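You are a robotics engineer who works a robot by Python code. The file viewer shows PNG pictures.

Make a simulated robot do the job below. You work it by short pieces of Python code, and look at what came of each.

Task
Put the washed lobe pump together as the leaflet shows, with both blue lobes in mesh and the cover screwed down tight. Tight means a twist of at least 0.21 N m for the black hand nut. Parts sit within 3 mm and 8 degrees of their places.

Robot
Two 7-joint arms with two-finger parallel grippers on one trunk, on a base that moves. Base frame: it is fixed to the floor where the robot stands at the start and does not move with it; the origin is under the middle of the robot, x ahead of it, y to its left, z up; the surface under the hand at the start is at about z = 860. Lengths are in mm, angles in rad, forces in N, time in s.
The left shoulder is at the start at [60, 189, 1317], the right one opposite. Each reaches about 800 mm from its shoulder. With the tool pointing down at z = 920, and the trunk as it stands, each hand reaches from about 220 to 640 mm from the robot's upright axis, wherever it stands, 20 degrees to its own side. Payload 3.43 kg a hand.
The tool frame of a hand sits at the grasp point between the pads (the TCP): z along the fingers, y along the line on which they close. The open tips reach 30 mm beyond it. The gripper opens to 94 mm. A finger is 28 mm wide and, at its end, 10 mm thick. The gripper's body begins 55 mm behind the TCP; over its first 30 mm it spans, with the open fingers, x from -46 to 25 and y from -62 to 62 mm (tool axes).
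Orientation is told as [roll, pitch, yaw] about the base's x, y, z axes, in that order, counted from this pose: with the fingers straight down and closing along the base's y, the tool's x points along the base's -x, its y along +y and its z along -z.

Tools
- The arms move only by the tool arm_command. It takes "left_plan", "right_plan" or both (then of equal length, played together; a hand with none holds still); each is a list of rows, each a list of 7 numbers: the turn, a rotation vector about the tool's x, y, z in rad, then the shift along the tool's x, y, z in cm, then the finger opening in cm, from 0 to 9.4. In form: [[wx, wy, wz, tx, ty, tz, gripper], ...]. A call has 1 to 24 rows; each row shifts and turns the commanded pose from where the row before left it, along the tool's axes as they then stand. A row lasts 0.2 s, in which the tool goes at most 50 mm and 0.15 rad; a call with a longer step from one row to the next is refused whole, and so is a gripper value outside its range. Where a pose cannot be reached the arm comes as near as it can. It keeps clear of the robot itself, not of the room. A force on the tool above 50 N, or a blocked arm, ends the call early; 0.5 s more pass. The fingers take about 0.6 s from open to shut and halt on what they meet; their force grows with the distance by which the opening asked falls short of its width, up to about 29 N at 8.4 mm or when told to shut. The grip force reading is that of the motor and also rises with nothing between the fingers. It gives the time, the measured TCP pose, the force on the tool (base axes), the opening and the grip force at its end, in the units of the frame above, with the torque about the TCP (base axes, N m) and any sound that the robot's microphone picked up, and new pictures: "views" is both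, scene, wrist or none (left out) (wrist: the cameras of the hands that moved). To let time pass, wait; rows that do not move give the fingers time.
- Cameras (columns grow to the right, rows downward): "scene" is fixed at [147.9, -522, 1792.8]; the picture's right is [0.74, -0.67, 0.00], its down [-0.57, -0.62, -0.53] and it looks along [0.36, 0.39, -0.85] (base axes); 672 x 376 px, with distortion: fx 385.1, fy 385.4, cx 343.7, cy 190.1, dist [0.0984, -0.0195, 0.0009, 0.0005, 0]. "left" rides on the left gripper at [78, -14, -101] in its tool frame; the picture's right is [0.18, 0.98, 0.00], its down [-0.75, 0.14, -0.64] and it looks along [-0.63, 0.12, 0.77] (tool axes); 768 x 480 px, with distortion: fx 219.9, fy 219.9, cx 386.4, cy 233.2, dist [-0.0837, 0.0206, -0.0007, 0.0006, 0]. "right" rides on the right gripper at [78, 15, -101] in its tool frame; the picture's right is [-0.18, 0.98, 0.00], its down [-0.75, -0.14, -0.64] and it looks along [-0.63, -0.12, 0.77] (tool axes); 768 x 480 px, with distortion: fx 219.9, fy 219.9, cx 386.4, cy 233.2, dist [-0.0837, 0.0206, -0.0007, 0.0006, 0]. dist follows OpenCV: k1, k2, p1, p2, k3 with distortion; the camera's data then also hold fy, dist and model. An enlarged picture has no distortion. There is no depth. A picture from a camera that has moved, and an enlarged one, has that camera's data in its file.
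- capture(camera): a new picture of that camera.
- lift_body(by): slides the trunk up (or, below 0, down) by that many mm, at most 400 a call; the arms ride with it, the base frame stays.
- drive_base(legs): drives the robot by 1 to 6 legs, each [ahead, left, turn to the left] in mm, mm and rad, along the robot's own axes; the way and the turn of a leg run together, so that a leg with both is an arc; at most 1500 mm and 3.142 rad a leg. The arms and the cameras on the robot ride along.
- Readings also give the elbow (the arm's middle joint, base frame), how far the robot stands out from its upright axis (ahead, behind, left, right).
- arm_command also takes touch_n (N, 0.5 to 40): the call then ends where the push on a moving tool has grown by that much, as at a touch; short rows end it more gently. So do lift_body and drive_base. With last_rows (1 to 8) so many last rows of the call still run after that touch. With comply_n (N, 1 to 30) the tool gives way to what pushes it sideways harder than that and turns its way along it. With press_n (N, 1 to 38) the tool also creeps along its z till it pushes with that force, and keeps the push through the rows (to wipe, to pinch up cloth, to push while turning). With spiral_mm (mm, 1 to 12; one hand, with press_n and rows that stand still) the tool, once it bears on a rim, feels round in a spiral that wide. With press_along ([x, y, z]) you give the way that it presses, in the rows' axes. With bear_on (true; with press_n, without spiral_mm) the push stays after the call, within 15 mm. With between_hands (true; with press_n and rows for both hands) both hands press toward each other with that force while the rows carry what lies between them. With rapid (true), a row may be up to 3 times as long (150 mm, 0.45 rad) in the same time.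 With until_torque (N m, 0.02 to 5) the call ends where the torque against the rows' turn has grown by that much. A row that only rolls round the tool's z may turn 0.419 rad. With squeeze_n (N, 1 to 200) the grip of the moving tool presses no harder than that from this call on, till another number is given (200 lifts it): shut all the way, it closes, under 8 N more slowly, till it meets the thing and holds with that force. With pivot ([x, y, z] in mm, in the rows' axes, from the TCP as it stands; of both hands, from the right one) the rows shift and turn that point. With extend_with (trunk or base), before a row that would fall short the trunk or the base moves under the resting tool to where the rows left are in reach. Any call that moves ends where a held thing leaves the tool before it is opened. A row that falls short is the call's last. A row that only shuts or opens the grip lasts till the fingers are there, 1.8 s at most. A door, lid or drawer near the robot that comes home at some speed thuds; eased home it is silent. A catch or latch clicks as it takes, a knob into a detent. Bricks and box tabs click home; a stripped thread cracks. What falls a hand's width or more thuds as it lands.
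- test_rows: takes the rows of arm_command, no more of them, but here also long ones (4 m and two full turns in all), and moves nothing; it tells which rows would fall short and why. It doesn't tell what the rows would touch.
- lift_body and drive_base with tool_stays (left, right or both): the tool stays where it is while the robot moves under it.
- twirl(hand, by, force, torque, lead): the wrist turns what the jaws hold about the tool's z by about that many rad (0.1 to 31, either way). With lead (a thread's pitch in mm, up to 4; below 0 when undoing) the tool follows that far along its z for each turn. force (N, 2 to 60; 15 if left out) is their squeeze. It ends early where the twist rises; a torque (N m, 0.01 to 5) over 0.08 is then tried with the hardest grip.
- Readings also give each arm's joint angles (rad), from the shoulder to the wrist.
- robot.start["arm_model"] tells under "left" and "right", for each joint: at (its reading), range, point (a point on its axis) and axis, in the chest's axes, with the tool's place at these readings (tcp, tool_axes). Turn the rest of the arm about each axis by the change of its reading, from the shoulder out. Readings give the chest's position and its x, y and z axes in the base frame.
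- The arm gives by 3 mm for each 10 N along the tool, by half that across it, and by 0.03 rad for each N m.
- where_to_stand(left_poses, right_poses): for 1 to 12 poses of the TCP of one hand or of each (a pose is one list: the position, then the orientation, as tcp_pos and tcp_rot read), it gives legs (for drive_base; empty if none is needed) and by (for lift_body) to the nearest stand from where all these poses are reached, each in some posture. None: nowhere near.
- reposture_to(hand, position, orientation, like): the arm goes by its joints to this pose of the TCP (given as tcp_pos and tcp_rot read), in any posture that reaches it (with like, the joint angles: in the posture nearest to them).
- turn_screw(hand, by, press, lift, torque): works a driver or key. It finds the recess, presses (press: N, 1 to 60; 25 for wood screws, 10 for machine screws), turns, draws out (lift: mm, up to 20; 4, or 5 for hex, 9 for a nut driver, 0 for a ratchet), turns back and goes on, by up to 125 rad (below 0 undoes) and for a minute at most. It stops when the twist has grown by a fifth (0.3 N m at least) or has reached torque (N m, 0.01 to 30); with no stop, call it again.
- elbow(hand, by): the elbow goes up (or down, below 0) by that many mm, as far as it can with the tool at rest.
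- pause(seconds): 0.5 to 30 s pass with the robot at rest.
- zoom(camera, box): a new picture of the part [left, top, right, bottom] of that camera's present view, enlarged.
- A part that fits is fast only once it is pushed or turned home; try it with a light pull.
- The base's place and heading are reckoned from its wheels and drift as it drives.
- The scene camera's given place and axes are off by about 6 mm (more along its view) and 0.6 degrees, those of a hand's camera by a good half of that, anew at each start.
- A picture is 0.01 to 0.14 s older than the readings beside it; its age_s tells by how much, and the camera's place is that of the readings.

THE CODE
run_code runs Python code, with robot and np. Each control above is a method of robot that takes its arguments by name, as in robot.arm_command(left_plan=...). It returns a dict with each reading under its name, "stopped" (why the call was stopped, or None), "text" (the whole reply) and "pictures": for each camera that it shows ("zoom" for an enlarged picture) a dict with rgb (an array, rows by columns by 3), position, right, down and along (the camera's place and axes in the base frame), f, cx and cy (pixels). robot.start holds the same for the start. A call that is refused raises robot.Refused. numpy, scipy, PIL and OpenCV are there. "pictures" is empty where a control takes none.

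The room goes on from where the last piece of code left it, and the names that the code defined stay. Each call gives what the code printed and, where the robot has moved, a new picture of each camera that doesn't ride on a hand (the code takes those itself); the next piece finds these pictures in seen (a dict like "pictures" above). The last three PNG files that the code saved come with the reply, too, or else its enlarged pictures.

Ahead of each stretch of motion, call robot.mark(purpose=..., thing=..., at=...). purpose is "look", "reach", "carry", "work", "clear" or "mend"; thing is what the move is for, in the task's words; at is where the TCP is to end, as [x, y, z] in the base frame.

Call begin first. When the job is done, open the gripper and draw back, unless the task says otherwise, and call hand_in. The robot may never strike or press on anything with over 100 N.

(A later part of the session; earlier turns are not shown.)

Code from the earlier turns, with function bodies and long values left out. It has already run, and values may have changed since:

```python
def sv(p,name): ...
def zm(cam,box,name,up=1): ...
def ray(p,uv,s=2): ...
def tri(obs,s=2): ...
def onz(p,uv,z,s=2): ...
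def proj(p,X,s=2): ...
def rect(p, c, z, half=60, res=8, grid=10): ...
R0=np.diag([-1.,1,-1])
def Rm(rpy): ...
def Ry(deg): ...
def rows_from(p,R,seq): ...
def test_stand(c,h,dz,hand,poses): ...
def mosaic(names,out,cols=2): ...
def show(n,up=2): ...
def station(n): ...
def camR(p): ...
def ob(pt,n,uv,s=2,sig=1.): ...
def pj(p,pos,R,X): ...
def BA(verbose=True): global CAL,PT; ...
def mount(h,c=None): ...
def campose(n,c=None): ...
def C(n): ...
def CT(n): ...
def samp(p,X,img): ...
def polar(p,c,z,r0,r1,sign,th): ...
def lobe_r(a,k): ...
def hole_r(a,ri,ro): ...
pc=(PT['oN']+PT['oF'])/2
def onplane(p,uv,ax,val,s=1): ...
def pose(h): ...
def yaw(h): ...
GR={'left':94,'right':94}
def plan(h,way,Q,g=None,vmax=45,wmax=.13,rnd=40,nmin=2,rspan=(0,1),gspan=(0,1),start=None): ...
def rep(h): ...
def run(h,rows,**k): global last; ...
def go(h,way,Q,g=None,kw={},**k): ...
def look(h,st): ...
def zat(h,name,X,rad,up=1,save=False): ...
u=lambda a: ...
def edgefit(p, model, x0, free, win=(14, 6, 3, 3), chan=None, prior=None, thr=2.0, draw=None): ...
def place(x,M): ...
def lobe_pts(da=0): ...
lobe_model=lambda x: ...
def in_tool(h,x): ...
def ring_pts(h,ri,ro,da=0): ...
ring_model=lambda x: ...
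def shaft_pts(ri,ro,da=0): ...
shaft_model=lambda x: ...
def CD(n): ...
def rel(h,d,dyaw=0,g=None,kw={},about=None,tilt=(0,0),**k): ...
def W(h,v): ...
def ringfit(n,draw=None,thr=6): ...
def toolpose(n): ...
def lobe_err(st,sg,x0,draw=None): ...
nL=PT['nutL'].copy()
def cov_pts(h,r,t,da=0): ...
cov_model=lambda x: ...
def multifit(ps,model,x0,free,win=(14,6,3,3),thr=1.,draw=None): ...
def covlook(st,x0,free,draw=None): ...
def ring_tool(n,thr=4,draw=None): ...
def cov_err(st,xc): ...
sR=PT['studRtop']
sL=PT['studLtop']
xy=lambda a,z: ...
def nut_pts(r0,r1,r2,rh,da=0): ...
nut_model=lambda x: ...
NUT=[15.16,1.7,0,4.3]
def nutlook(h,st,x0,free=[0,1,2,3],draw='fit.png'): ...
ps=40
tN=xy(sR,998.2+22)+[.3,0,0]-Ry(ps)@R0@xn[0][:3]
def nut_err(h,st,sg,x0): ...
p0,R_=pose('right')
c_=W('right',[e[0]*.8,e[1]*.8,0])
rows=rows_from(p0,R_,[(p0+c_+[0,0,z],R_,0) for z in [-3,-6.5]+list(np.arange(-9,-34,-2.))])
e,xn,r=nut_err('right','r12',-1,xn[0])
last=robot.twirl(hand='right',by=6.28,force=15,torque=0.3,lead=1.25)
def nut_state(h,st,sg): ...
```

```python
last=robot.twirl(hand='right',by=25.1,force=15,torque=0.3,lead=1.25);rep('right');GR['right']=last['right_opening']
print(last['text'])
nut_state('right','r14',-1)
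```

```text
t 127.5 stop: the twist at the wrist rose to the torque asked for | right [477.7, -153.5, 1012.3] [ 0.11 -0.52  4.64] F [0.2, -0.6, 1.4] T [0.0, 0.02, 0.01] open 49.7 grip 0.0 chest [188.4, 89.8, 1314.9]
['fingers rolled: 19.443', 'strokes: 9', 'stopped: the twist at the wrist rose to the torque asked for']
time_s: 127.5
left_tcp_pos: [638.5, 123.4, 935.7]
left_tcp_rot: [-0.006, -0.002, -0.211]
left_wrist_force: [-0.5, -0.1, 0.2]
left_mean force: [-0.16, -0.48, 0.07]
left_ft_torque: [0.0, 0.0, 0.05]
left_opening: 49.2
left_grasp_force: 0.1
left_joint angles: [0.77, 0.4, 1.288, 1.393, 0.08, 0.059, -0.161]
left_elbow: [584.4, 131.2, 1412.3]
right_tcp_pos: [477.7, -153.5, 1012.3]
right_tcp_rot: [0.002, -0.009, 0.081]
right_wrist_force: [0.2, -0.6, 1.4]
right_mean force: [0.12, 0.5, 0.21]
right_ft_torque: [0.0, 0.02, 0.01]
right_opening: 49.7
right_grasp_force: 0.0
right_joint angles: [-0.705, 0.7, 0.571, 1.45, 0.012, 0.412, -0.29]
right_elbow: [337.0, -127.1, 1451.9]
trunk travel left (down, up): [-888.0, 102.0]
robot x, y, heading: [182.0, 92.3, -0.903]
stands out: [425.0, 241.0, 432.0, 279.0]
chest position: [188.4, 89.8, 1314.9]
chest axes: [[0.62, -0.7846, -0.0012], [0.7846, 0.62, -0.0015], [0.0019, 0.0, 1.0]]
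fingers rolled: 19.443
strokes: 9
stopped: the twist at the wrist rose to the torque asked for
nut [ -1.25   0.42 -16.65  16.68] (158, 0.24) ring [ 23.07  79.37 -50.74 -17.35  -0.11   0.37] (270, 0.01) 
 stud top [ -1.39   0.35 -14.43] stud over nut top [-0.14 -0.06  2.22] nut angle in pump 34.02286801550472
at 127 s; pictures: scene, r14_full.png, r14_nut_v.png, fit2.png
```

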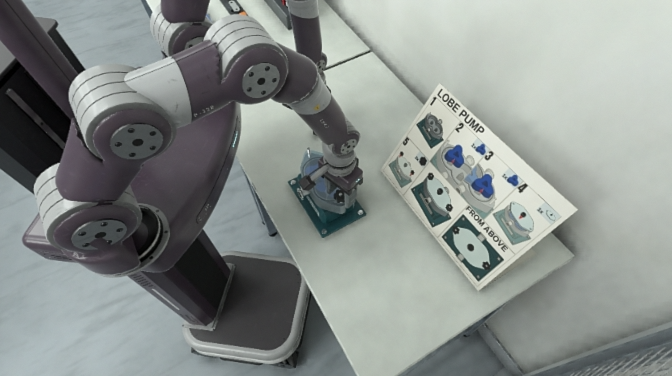

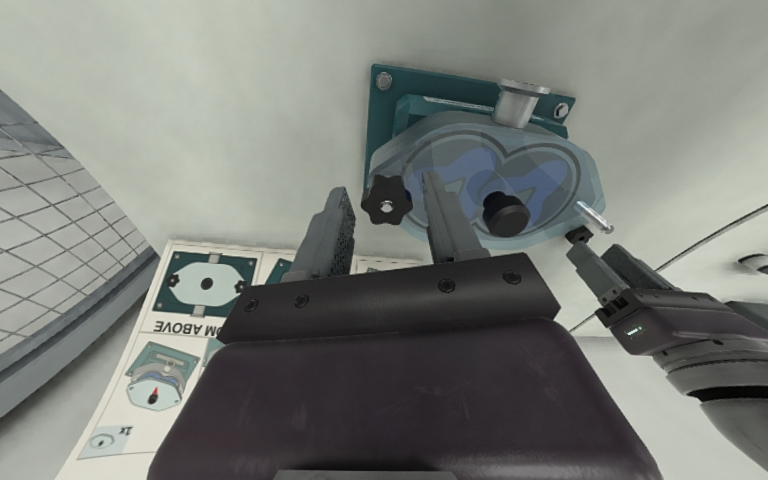

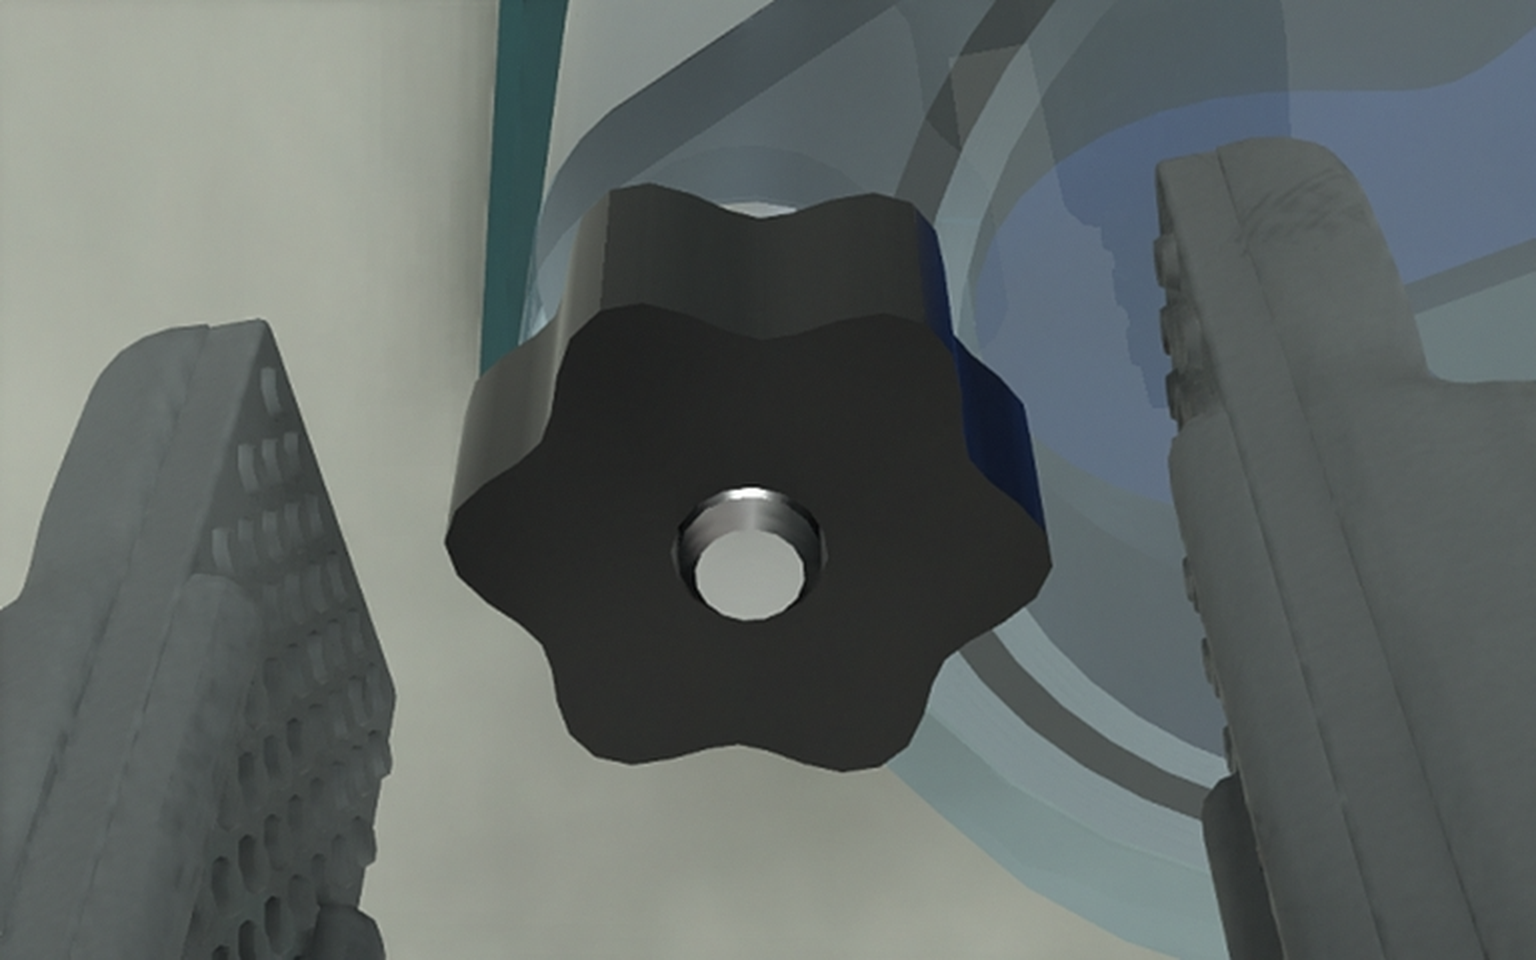

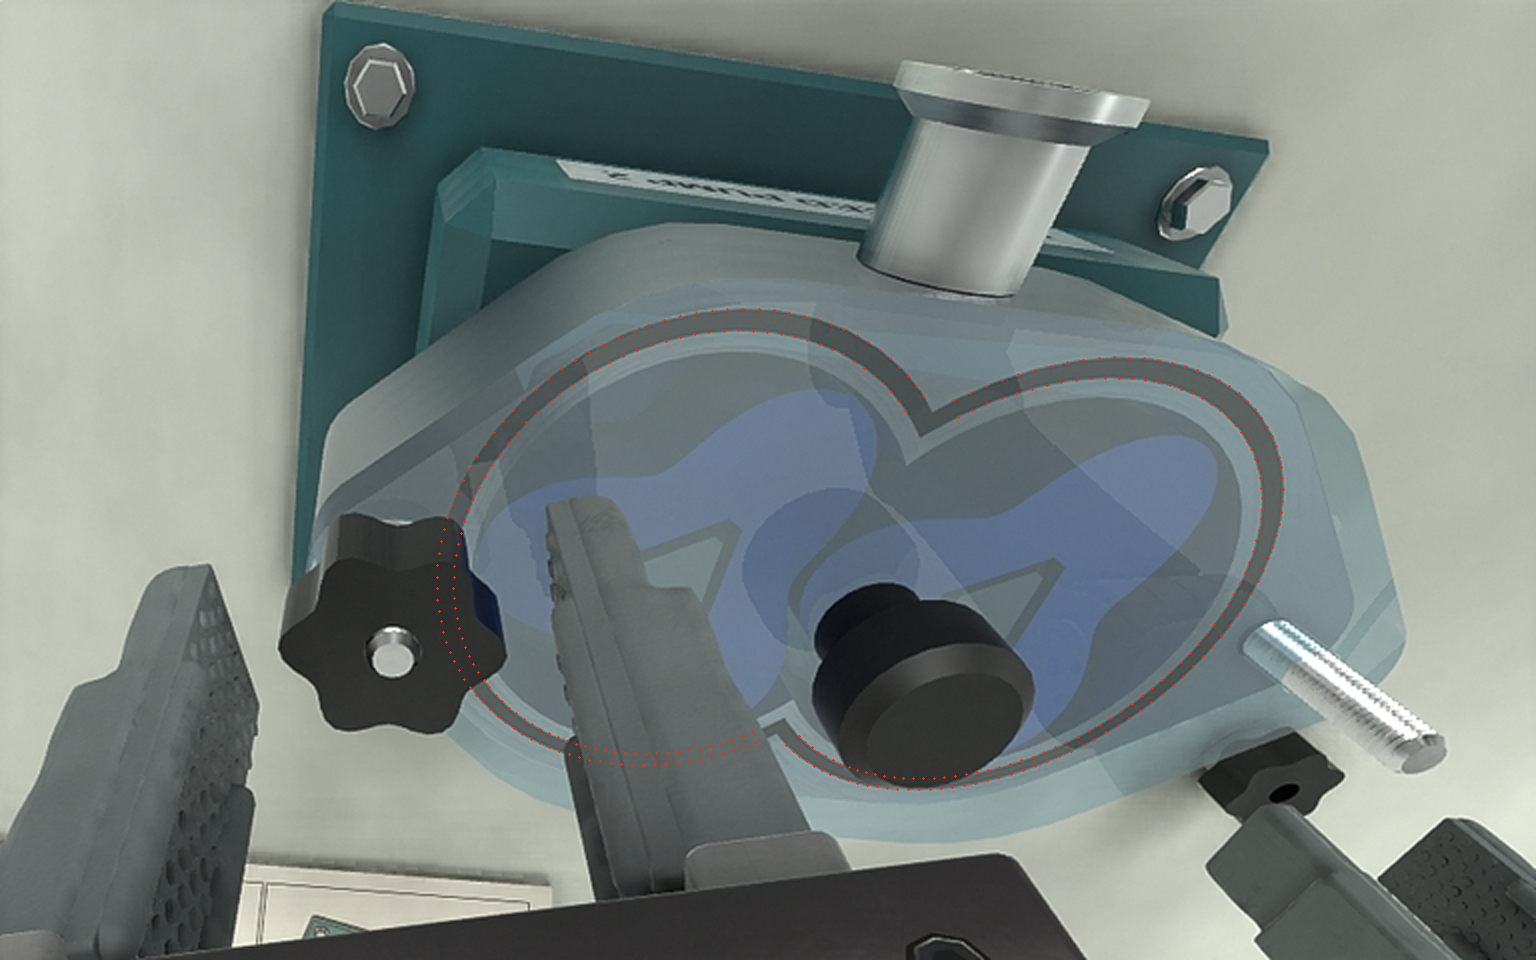

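```python
p0=pose('right')[0]
robot.mark(purpose='clear',thing='right black hand nut',at=[385,-280,1110])
go('right',[p0+[0,0,70],[385,-280,1110]],-12,None,rnd=40,vmax=42,rspan=(.3,1))
xn=nutlook('left','l19',[0,0,-51,1.7,0,0])
p0,R_=pose('left')
for s0 in(-10,20,40):
    print(s0,robot.test_rows(left_plan=rows_from(p0,R_,[(xy(nL,898),R_,46),(xy(nL,1060),R_,46),(xy(sL,1060),Ry(s0),46),(xy(sL,1012),Ry(s0),46)]+[(xy(sL,1012),Ry(a),46) for a in(-30,-60,-90,-120,-150,-180)]))['text'])
```

```text
t 129.5 stop: None | right [386.7, -281.5, 1110.2] [  0.06  -0.23 -11.34] F [0.2, -0.5, -0.2] T [0.0, 0.0, 0.01] open 49.7 grip 0.0 chest [189.0, 89.0, 1316.4]
["right joints allow a turn about the tool's z of: [3.316, -2.618]"]
(array([ -1.12,   0.79, -51.83,   1.56,   0.  ,   0.  ,  15.16,   1.7 ,   0.  ,   4.3 ]), 164, 0.24)
-10 every row is in reach
20 every row is in reach
40 every row is in reach
at 129 s; pictures: scene, l19_full.png, fit.png
```

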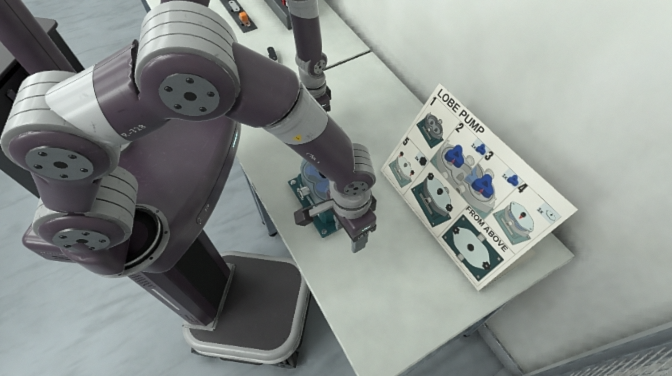

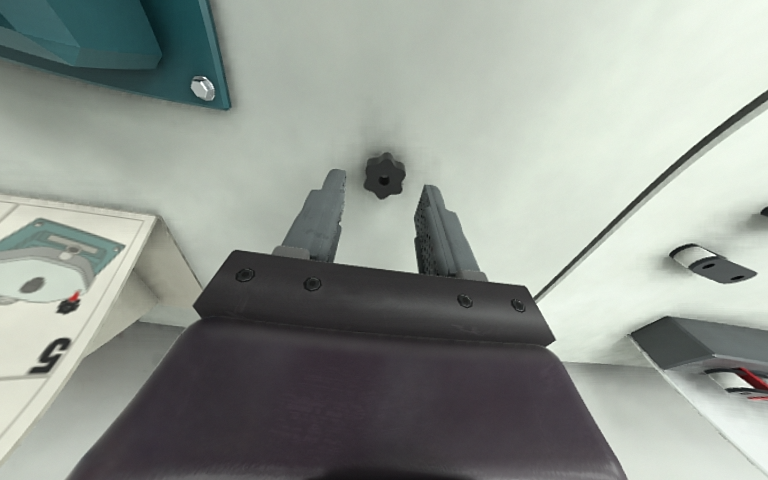

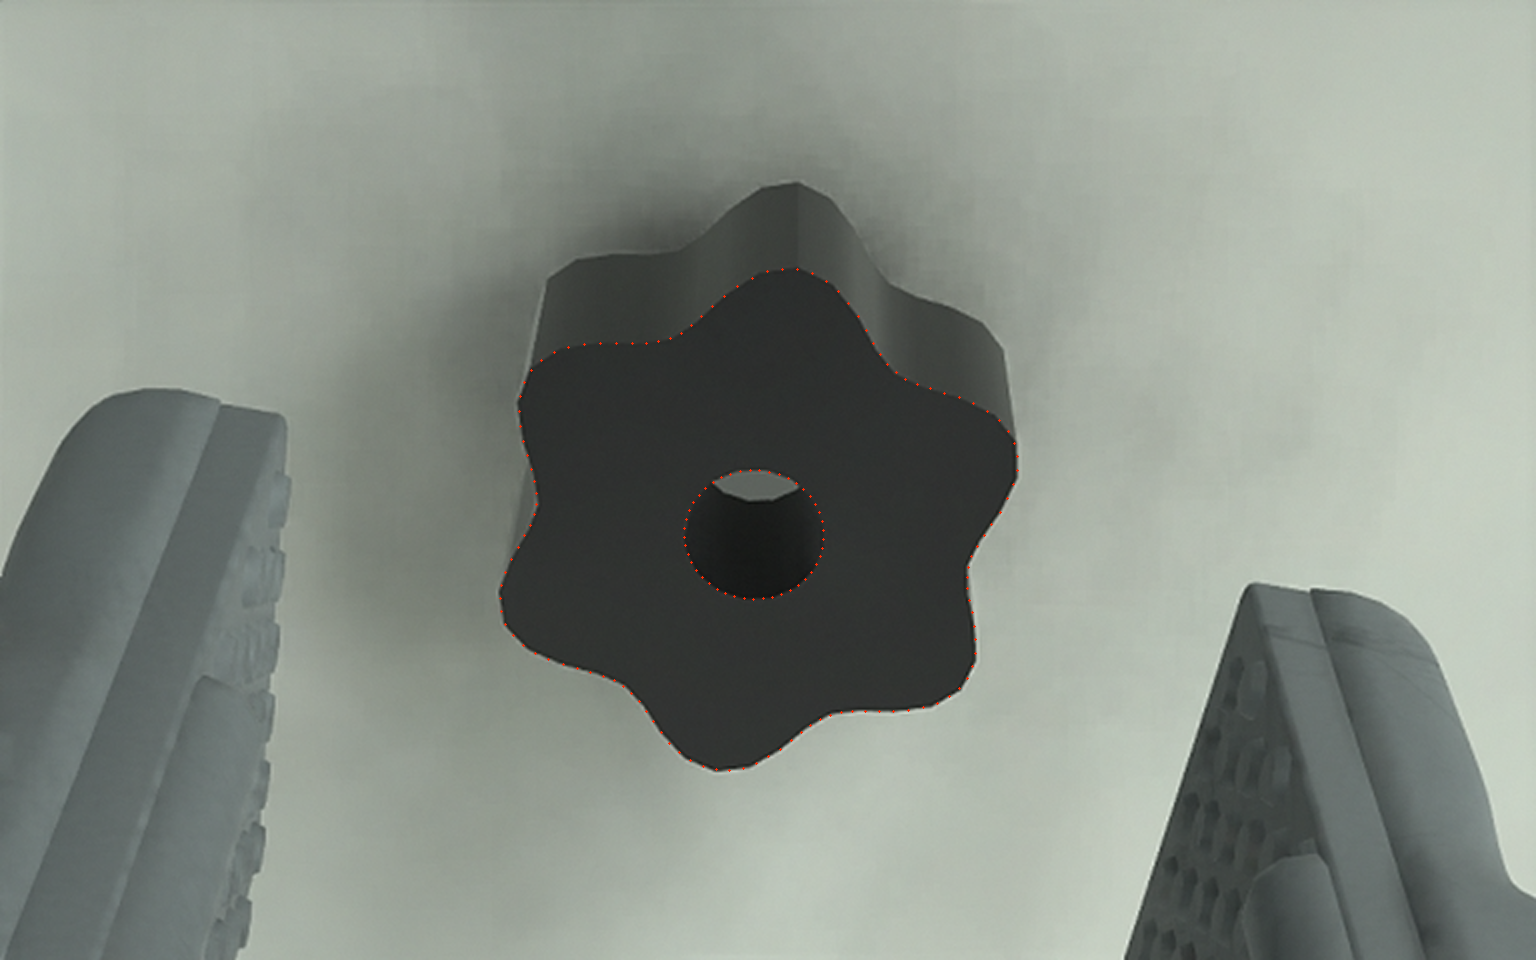

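```python
robot.mark(purpose='reach',thing='left black hand nut',at=list(xy(nL,898)))
rel('left',[W('left',xn[0][:3]-[-.2,0,-14.5])],xn[0][3],vmax=20,kw=dict(touch_n=6))
xn=nutlook('left','l20',[0,0,-14.5,0,0,0])
if xn[1]>140 and xn[2]<.5 and abs(xn[0][0])<1 and abs(xn[0][1])<1.5 and last['stopped'] is None:
    run('left',[[0,0,0,0,0,0,0]])
    xn=nutlook('left','l21',xn[0],[0,1,2,3,4,5])
```

```text
t 131.5 stop: None | left [637.1, 124.7, 897.6] [ -0.52   0.11 -10.66] F [0.9, -0.8, -0.5] T [0.03, -0.02, 0.01] open 49.2 grip 0.0 chest [188.8, 89.2, 1316.4]
["left joints allow a turn about the tool's z of: [5.76, -5.934]"]
(array([  0.1 ,  -0.18, -14.41,  -0.11,   0.  ,   0.  ,  15.16,   1.7 ,   0.  ,   4.3 ]), 165, 0.24)
t 132.4 stop: None | left [637.6, 124.4, 897.7] [ -0.17   0.06 -10.6 ] F [-0.1, -0.6, 0.5] T [-0.03, 0.0, -0.01] open 32.0 grip 29.5 chest [188.9, 89.0, 1316.4]
["left joints allow a turn about the tool's z of: [5.76, -5.934]"]
(array([ -0.46,  -0.15, -14.61,   0.01,   0.18,   0.16,  15.16,   1.7 ,   0.  ,   4.3 ]), 155, 0.24)
at 132 s; pictures: scene, l20_full.png, l21_full.png, fit.png
```

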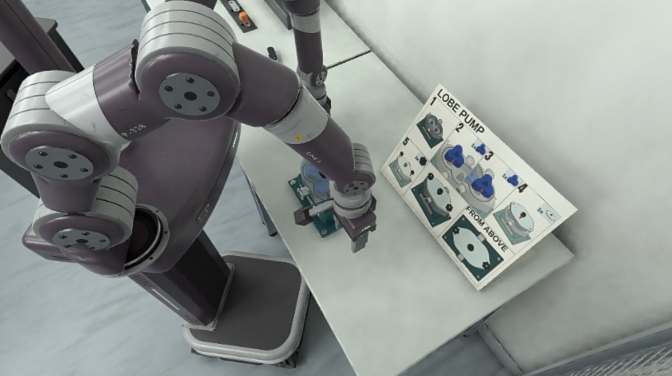

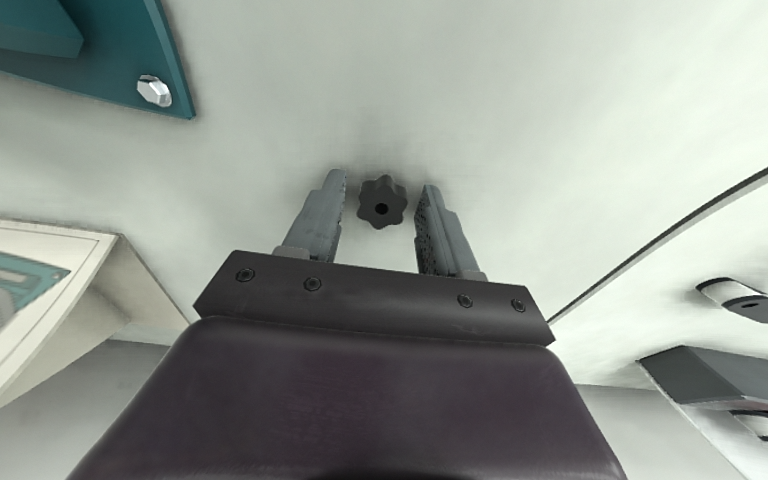

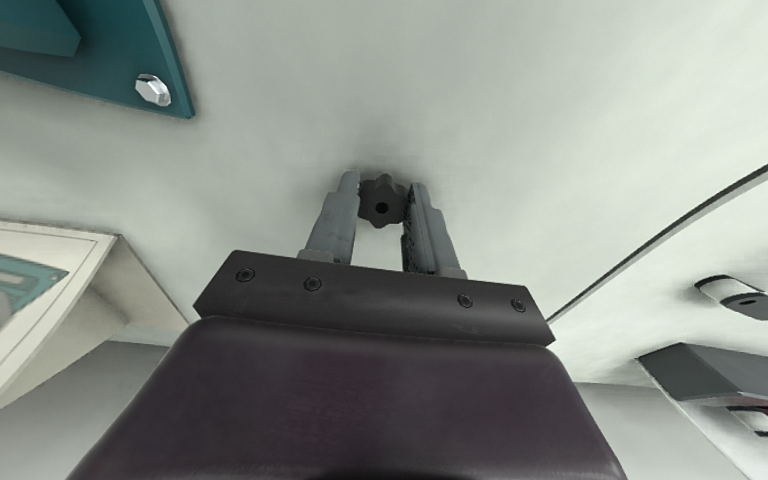

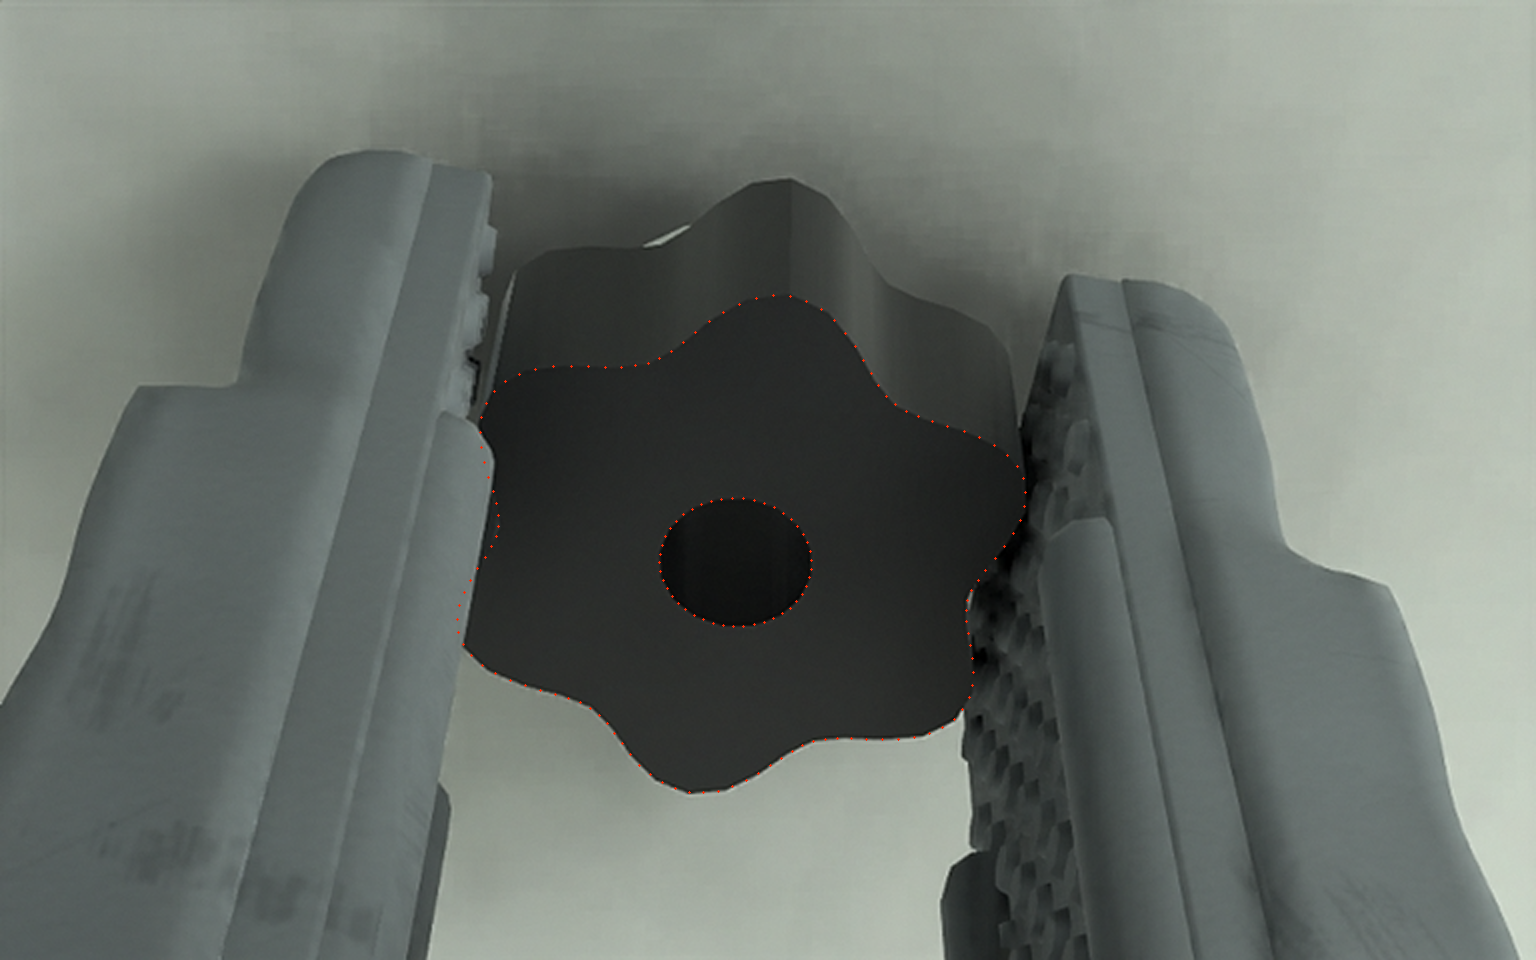

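```python
ps=-10
tN=np.array([513.4,8.7,998.2+22])-Ry(ps)@R0@xn[0][:3];print(tN)
robot.mark(purpose='carry',thing='left black hand nut onto its stud',at=list(tN-[0,0,19]))
p0=pose('left')[0]
if go('left',[xy(p0-[8,8,0],1060),xy(tN,1062),tN+[0,0,9]],ps,0,rnd=70,vmax=40):
    e,xn,r=nut_err('left','l22',1,xn[0])
```

```text
[ 513.88    8.77 1034.81]
t 135.1 stop: None | left [512.6, 8.7, 1043.3] [ -0.23  -0.17 -10.03] F [0.4, -0.3, -0.7] T [0.0, -0.01, 0.01] open 32.0 grip 28.8 chest [187.2, 88.5, 1312.5]
["left joints allow a turn about the tool's z of: [0.524, -5.236]"]
(array([ -0.42,  -0.15, -14.53,   0.04,   0.24,   0.23,  15.16,   1.7 ,   0.  ,   4.3 ]), 157, 0.24)
ring (array([ -3.44, -82.63, -82.85,  -2.72,   0.24,   0.05,  29.96,  41.44,  44.46]), 312, 0.01)
stud [  0.52  -0.03 -46.51] nut bottom [ -0.51  -0.06 -36.53] err [ 1.03  0.03 -9.98]
at 135 s; pictures: scene, l22_full.png, fit.png, fit2.png
```

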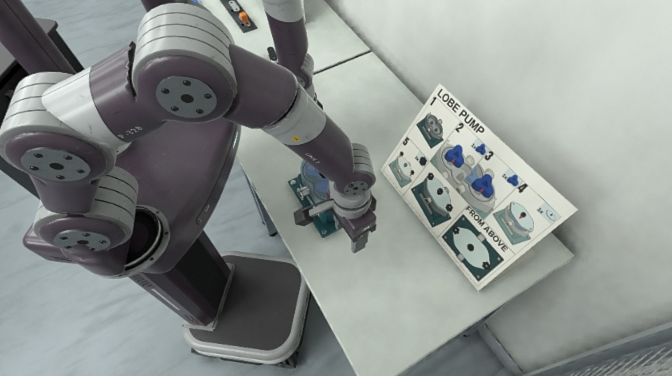

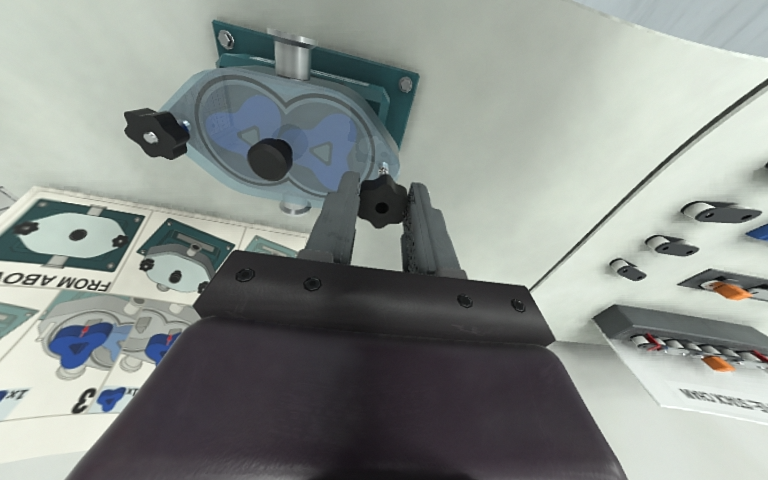

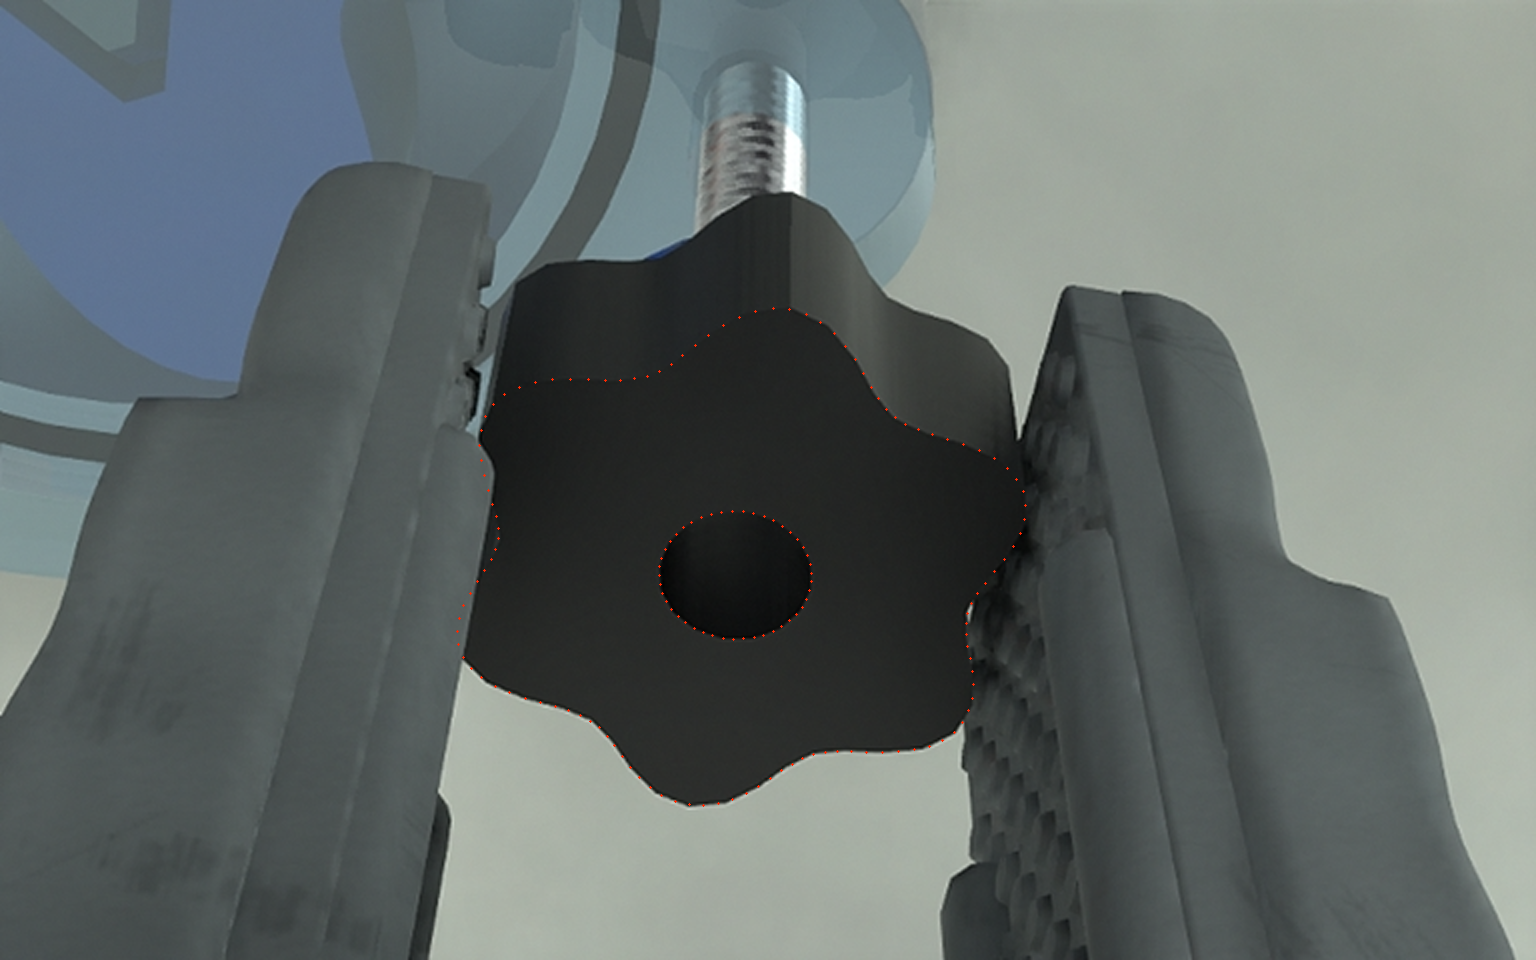

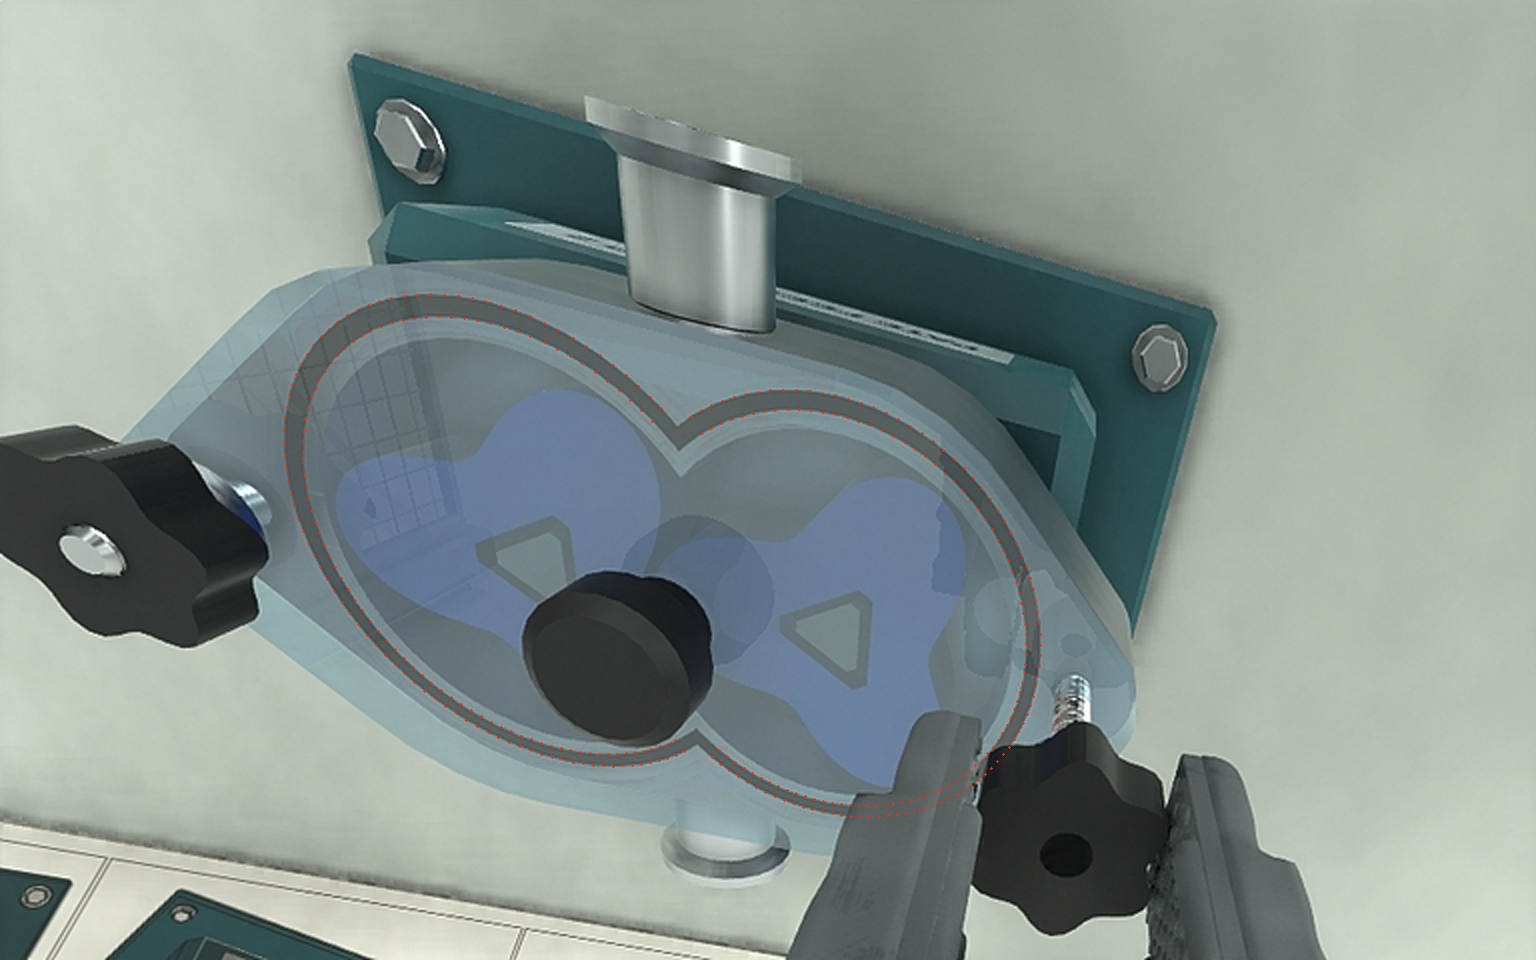

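```python
p0,R_=pose('left');c_=W('left',[e[0]*.9,e[1]*.9,0])
rows=rows_from(p0,R_,[(p0+c_+[0,0,z],R_,0) for z in [-3.5,-7.5,-10,-12,-15,-19,-23,-26,-28,-29.5,-31,-32.5]])
run('left',rows,touch_n=4)
e,xn,r=nut_err('left','l23',1,xn[0])
p0,R_=pose('left')
print(robot.test_rows(left_plan=rows_from(p0,R_,[(p0,Ry(a),0) for a in(-30,-50,-70,-90,-110,-130,-150)]))['text'])
print(robot.test_rows(left_plan=rows_from(p0,R_,[(p0,Ry(a),0) for a in(20,50,80,110)]))['text'])
print(last['left_joint angles'])
```

```text
t 137.8 stop: stopped in row 11 (left hand): the force on the tool changed by as much as was asked; the commanded pose now lies on the row's line, as far along as the tool got | left [513.5, 9.4, 1015.7] [ -0.11  -0.17 -10.03] F [-0.5, 0.2, -0.6] T [0.01, 0.01, 0.02] open 32.0 grip 29.0 chest [187.1, 88.2, 1312.5]
["left joints allow a turn about the tool's z of: [6.283, -5.236]", "stopped in row 11 (left hand): the force on the tool changed by as much as was asked; the commanded pose now lies on the row's line, as far along as the tool got"]
(array([ -0.48,  -0.16, -14.71,   0.09,   0.25,   0.21,  15.16,   1.7 ,   0.  ,   4.3 ]), 153, 0.22)
ring (array([ -4.3 , -82.93, -54.21,  -2.68,   0.14,   0.02,  29.96,  41.44,  44.46]), 301, 0.02)
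stud [ -0.41  -0.26 -18.  ] nut bottom [ -0.56  -0.06 -36.71] err [ 0.15 -0.2  18.71]
every row is in reach
every row is in reach
[0.086, 0.04, 1.197, 1.895, 0.024, 0.002, 0.618]
at 138 s; pictures: scene, l23_full.png, fit.png, fit2.png
```

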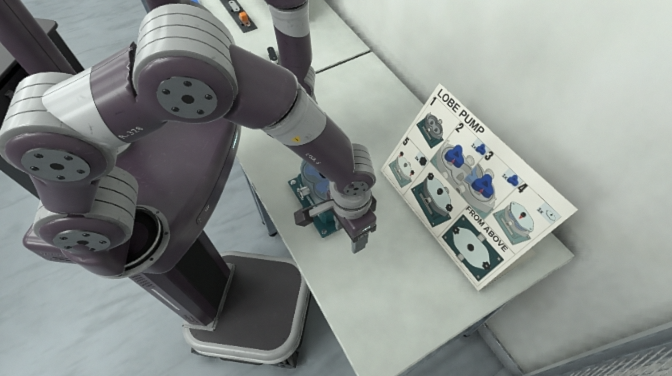

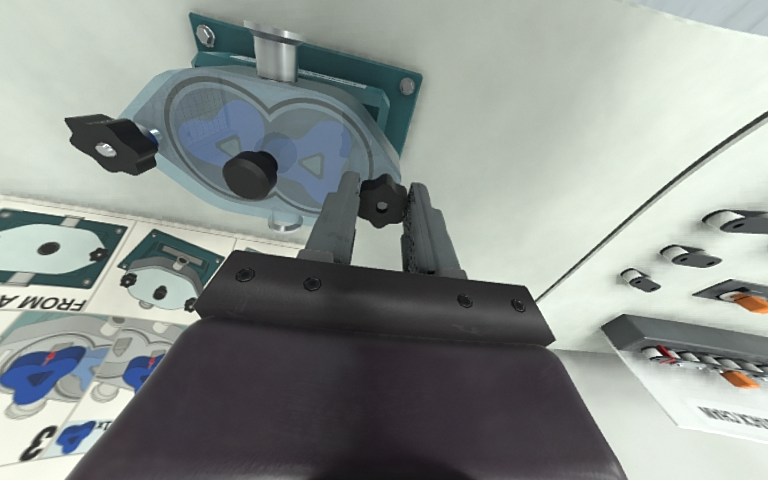

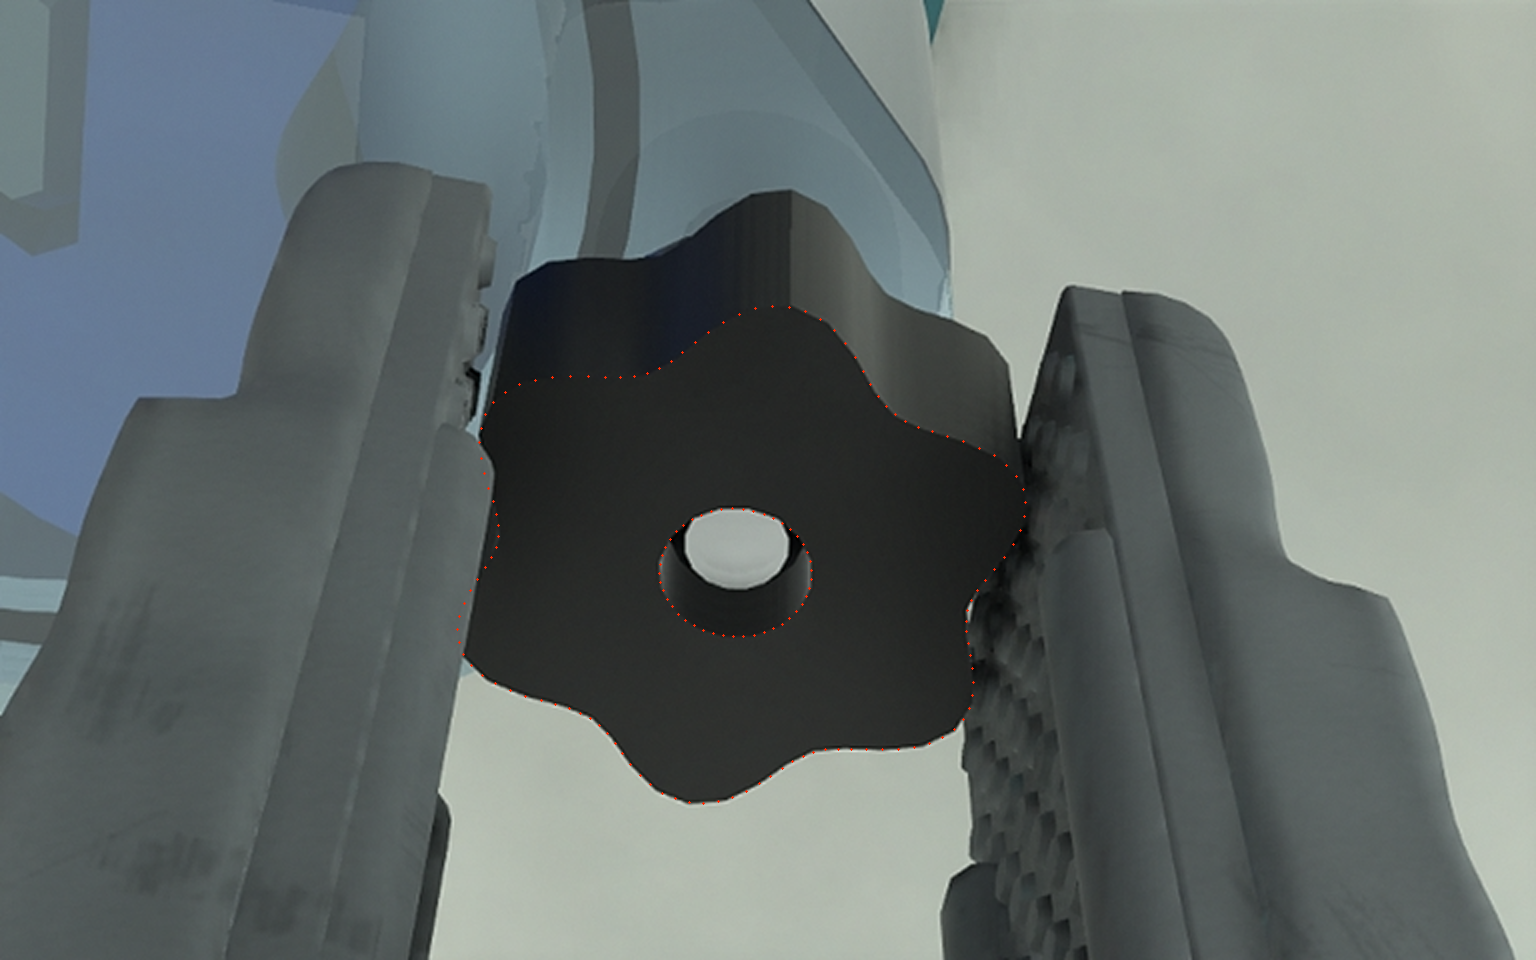

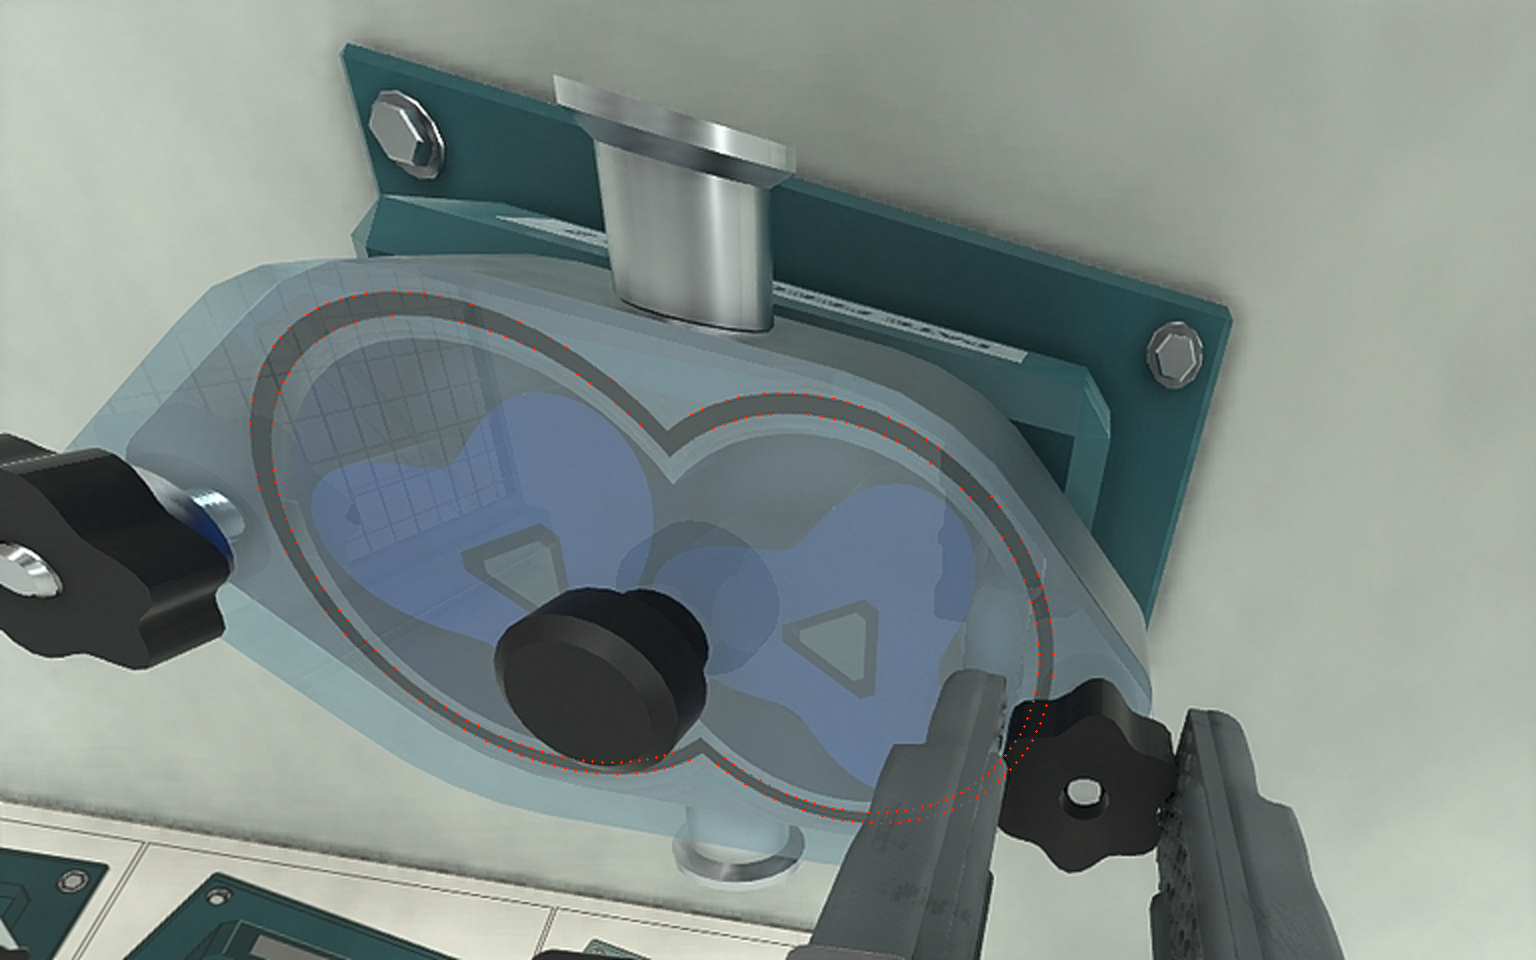

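```python
robot.mark(purpose='work',thing='left black hand nut: screw it down tight',at=list(pose('left')[0]-[0,0,5]))
last=robot.twirl(hand='left',by=29.3,force=15,torque=0.3,lead=1.25);rep('left');GR['left']=last['left_opening']
nut_state('left','l24',1)
```

```text
t 199.0 stop: None | left [514.2, 8.7, 1015.4] [ -0.17  -0.23 -38.27] F [0.1, -0.1, -0.8] T [0.02, 0.0, 0.03] open 49.6 grip 0.1 chest [189.3, 87.7, 1315.3]
['fingers rolled: 10.751', 'strokes: 15']
nut [ -0.09  -0.42 -15.95  18.26] (161, 0.24) ring [ 35.6  -75.17 -53.12  25.53   0.25  -0.02] (264, 0.02) 
 stud top [ -0.12  -0.56 -16.81] stud over nut top [-0.03 -0.14 -0.87] nut angle in pump 52.732516351112494
at 199 s; pictures: scene, l24_full.png, l24_nut_v.png, fit2.png
```

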